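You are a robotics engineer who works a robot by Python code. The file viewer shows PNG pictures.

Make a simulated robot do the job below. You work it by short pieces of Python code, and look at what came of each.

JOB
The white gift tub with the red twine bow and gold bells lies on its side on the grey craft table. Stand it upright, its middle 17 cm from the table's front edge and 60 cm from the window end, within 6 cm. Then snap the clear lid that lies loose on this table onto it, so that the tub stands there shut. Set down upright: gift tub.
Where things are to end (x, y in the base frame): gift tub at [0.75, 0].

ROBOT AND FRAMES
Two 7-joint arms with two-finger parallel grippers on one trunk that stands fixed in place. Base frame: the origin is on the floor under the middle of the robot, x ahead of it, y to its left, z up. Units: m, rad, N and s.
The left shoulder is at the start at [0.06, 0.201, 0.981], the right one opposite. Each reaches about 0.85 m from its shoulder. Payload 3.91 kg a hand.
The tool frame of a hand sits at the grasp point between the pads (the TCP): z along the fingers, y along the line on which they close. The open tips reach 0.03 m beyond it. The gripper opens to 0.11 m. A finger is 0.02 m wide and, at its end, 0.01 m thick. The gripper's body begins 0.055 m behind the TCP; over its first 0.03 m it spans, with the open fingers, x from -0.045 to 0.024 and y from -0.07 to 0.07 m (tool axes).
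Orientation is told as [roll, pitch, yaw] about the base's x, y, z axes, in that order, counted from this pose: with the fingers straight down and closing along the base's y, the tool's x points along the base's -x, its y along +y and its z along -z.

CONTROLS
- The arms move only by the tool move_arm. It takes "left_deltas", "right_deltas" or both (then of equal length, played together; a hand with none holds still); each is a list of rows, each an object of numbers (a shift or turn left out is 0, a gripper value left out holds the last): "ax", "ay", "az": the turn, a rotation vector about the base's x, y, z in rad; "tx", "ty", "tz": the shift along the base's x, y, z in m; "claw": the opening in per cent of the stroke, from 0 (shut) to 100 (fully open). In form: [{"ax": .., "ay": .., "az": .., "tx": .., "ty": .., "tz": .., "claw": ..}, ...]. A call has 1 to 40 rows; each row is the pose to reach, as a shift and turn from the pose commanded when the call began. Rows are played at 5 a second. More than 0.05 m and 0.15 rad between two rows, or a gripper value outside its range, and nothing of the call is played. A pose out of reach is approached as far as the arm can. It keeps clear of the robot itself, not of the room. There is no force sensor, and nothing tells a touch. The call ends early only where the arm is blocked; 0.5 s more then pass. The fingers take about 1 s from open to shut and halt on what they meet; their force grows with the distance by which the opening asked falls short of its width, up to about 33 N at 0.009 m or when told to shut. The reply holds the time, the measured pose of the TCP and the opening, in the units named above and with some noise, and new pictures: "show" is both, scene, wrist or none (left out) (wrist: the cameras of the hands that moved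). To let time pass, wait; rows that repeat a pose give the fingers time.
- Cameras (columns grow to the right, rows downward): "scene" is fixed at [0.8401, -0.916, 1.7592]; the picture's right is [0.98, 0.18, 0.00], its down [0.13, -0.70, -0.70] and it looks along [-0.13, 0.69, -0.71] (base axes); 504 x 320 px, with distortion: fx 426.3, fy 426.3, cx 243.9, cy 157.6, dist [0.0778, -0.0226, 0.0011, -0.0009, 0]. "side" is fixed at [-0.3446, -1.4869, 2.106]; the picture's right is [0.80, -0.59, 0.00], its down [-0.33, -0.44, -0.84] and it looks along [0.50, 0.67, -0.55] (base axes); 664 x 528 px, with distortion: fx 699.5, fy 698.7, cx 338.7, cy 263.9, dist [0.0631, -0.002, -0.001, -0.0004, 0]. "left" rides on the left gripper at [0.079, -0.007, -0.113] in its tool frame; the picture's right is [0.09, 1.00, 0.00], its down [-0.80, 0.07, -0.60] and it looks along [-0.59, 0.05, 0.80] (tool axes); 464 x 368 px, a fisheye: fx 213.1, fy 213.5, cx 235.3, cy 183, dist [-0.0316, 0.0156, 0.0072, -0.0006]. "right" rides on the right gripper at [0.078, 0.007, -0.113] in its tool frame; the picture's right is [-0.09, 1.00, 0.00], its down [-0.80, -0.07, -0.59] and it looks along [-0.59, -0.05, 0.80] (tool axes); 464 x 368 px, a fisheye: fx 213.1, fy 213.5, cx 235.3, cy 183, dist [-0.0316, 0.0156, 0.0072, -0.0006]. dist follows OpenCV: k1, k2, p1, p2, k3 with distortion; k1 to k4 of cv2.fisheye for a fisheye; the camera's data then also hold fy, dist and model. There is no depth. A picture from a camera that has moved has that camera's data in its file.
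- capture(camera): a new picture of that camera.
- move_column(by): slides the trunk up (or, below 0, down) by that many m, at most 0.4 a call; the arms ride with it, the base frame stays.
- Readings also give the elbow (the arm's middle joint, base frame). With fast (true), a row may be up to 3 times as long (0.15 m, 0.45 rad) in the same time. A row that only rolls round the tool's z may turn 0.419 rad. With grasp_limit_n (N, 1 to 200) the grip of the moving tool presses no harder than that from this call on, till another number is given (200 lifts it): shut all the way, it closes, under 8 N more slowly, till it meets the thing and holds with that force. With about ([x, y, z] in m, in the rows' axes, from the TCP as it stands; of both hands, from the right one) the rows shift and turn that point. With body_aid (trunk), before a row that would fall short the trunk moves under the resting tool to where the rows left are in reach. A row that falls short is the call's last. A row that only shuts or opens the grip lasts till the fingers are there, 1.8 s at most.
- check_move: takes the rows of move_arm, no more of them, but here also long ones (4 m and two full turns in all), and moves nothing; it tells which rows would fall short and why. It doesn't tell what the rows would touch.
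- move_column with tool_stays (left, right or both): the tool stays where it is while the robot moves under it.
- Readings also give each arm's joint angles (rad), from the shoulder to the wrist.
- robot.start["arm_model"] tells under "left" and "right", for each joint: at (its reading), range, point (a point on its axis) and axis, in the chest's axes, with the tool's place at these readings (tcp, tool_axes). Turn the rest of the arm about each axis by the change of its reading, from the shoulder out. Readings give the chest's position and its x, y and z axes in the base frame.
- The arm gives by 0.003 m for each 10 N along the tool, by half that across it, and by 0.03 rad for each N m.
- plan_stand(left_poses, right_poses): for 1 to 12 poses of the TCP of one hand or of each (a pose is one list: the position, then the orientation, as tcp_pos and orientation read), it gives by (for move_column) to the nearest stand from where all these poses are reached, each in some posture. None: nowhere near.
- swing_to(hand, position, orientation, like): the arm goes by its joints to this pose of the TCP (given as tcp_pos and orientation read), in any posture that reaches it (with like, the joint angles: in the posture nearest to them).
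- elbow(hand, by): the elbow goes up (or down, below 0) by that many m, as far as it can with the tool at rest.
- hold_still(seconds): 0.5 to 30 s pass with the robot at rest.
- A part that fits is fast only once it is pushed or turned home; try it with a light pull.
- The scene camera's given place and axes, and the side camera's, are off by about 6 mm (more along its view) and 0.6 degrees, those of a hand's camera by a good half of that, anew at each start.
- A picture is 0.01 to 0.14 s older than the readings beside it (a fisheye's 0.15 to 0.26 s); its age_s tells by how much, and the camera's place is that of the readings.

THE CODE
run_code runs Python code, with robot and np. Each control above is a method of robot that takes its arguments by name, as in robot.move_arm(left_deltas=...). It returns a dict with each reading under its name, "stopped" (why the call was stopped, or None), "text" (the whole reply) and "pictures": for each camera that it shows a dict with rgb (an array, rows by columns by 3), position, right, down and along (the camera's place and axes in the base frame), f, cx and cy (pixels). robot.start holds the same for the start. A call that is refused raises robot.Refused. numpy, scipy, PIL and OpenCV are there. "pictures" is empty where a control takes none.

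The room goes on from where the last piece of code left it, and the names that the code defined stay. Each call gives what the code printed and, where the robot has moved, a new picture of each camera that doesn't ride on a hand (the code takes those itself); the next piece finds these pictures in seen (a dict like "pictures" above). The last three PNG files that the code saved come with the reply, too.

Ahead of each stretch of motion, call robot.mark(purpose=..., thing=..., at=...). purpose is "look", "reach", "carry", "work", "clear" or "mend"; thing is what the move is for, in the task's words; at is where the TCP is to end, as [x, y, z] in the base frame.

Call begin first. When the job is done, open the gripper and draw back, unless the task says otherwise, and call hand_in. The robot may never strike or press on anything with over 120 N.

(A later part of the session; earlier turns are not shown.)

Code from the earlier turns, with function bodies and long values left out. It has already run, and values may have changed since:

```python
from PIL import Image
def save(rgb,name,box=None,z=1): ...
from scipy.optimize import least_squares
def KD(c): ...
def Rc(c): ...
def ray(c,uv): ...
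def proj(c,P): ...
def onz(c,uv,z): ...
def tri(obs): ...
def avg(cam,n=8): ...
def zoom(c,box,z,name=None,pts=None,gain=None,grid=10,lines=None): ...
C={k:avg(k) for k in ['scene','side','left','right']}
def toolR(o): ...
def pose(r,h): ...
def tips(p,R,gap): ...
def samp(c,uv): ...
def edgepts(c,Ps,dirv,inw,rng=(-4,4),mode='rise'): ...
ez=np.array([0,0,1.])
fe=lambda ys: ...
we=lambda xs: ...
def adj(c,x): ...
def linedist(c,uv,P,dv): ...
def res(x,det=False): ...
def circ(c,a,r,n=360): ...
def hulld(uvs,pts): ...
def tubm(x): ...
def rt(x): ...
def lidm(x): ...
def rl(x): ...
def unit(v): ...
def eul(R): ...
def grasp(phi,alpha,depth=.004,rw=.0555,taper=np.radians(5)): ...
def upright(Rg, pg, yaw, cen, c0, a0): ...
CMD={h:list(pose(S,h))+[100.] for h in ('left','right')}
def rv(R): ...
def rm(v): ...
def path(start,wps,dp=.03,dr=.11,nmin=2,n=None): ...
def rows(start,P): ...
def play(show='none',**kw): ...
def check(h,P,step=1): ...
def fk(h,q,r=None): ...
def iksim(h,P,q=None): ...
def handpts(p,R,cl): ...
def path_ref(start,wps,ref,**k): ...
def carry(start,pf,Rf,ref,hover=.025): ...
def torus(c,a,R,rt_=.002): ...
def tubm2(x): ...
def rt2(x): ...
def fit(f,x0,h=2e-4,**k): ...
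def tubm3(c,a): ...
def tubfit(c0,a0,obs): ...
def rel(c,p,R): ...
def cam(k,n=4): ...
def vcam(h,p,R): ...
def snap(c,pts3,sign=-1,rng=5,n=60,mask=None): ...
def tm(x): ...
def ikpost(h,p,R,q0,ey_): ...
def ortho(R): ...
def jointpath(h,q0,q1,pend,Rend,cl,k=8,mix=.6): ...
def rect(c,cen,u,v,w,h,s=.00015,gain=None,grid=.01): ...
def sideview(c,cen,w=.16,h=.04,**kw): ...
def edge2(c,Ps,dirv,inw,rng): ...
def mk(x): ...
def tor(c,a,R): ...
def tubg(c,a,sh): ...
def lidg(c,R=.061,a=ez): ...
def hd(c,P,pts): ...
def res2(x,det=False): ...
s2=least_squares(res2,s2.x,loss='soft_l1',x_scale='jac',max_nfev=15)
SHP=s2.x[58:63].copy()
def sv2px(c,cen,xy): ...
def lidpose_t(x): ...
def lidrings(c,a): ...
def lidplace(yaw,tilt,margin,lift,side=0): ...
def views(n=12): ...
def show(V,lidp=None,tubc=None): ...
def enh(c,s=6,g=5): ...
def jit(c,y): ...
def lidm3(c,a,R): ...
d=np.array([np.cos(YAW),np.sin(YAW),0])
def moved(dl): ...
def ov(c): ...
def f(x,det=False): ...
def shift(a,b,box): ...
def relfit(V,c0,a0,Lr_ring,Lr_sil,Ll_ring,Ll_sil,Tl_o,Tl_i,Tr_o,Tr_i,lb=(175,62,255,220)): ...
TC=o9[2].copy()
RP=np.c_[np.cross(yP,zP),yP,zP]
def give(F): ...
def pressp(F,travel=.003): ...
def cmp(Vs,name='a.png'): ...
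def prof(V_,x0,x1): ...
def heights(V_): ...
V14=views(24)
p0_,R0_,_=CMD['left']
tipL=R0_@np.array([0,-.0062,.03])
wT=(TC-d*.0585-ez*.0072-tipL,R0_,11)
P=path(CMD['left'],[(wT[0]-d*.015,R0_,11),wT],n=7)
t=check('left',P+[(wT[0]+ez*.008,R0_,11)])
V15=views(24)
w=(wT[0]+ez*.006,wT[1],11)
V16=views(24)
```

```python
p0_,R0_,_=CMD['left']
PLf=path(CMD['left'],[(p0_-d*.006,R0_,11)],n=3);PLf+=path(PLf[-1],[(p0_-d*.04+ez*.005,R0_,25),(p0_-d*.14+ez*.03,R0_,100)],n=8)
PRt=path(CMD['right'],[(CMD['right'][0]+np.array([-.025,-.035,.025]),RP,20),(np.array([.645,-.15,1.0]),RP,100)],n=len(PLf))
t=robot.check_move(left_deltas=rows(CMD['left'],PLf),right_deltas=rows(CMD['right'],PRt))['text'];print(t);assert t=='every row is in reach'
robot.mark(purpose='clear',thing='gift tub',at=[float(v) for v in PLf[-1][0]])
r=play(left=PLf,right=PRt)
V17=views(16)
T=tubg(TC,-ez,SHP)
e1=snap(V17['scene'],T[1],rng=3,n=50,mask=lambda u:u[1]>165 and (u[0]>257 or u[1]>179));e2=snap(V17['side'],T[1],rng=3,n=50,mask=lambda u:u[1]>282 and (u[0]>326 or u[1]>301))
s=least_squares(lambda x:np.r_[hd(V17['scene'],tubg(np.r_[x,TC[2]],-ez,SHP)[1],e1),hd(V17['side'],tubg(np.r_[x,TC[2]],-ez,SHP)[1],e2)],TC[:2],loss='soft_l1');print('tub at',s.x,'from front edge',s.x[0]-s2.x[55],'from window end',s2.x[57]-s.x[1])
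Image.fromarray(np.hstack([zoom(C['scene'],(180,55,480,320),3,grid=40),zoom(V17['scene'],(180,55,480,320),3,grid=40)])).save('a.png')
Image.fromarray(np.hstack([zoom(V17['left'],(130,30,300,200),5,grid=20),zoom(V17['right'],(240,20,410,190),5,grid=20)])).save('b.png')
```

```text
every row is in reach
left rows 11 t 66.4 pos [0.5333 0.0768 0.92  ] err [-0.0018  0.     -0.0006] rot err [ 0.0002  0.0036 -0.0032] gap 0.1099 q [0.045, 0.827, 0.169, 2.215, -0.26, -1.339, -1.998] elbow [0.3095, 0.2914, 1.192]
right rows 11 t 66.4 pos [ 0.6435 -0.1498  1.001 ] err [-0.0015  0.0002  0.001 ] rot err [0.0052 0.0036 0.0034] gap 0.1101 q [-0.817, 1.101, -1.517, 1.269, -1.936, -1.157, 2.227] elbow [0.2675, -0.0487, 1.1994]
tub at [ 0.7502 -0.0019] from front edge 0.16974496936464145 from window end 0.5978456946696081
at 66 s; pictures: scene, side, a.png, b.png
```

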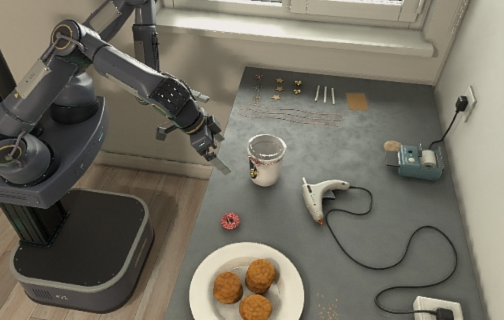

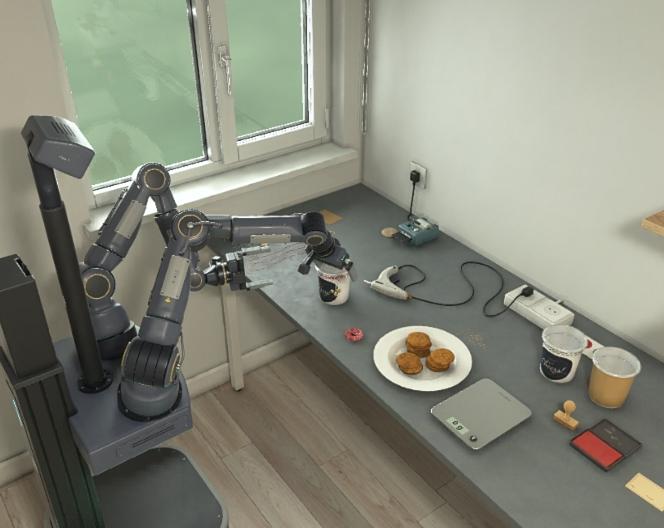

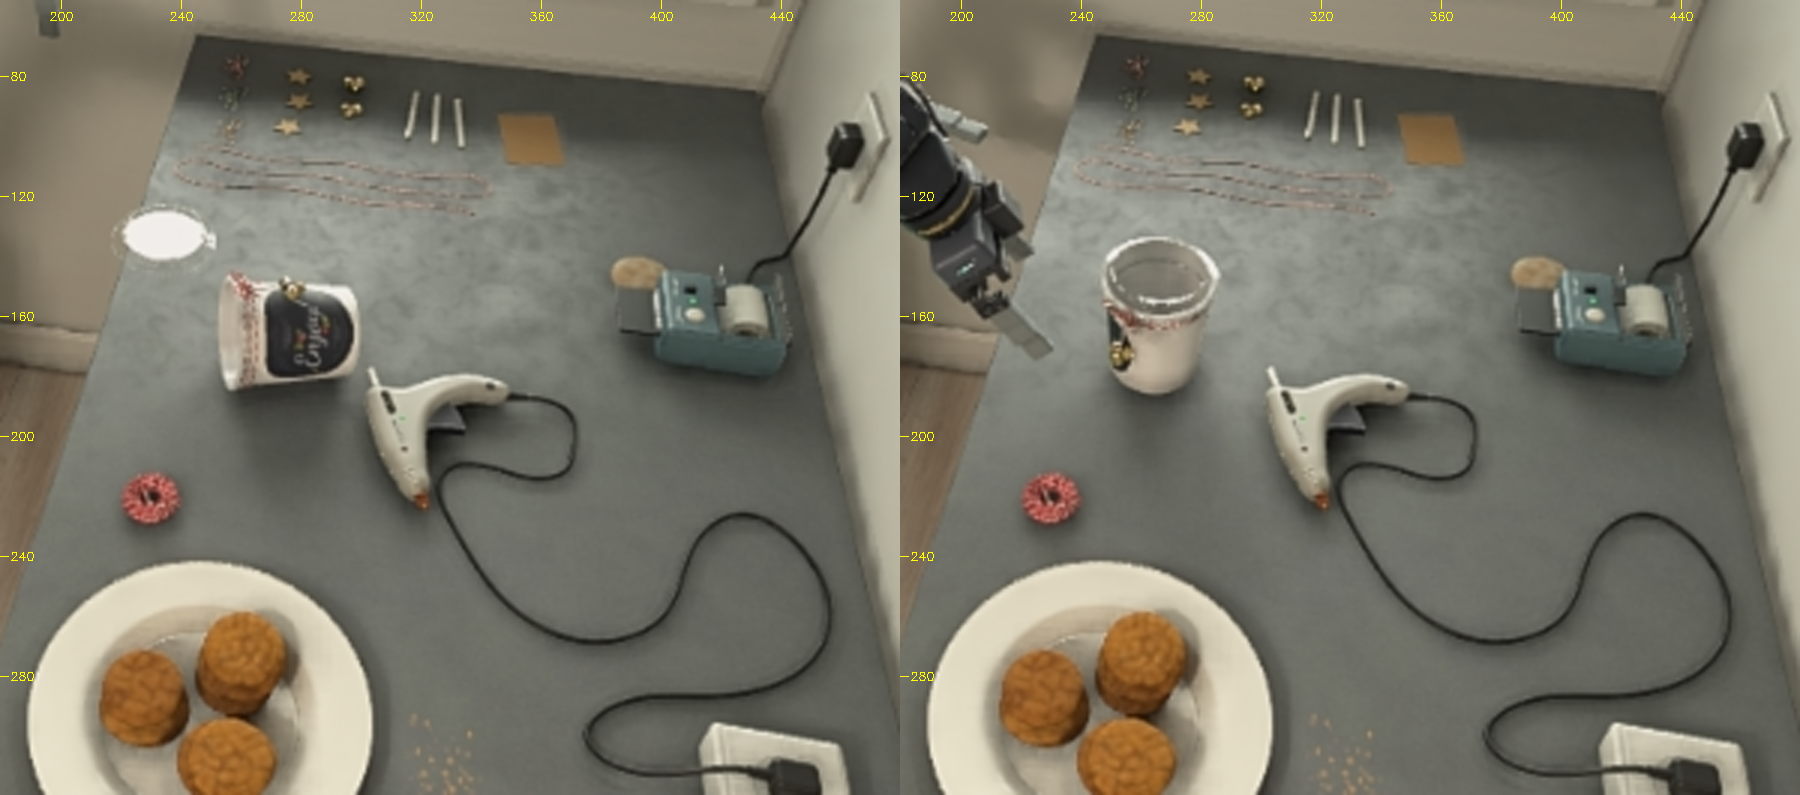

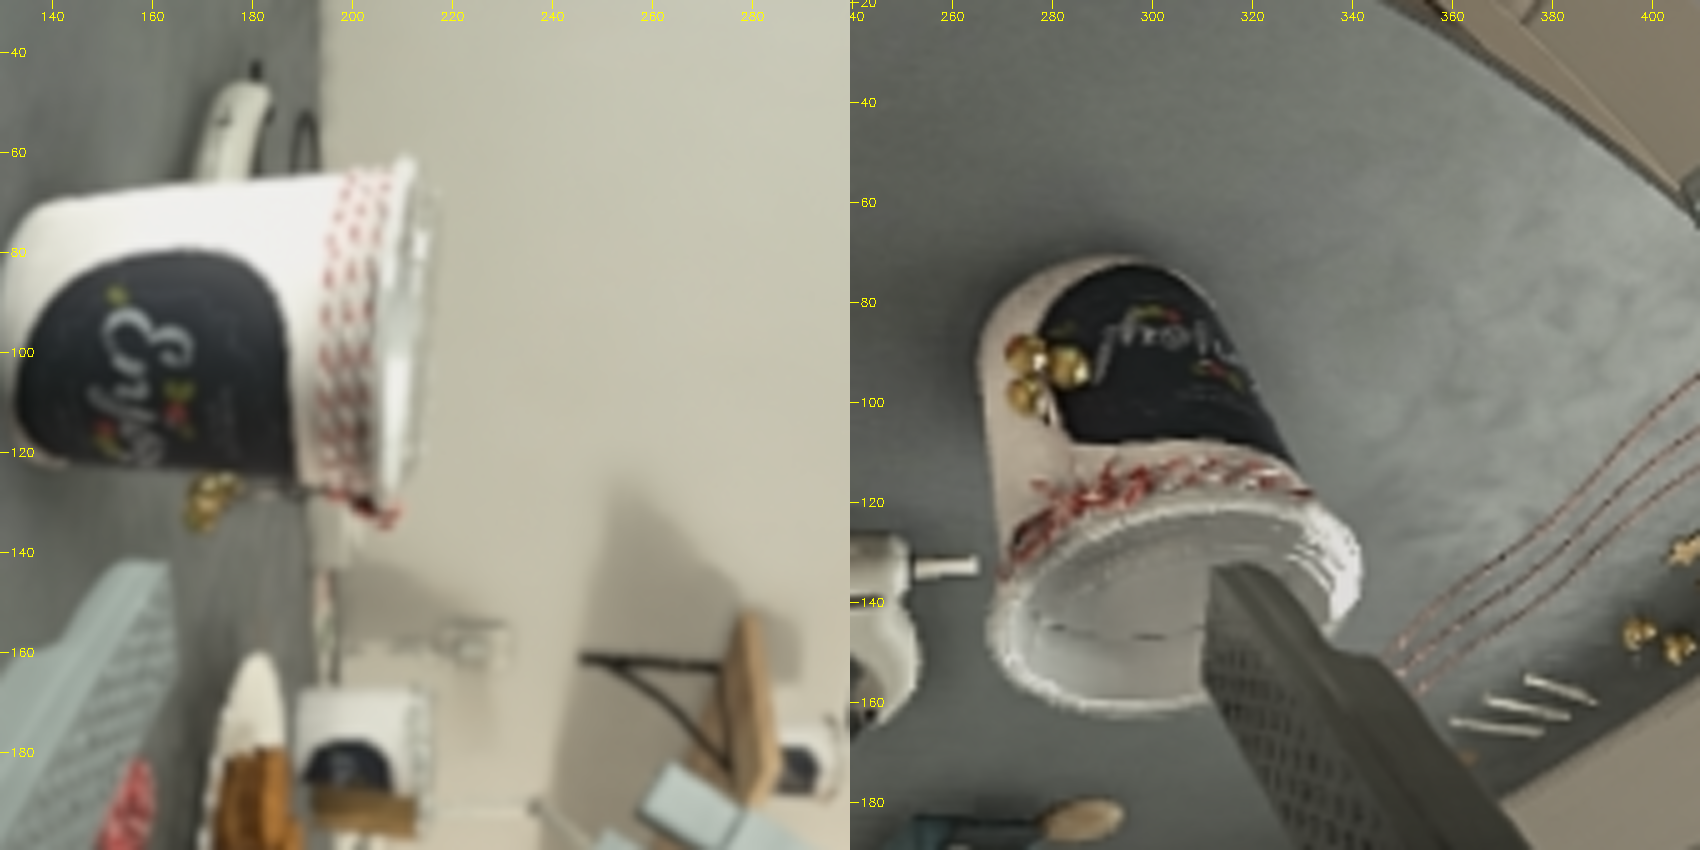

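Request:
hand_in()

```text
Handed in.
```

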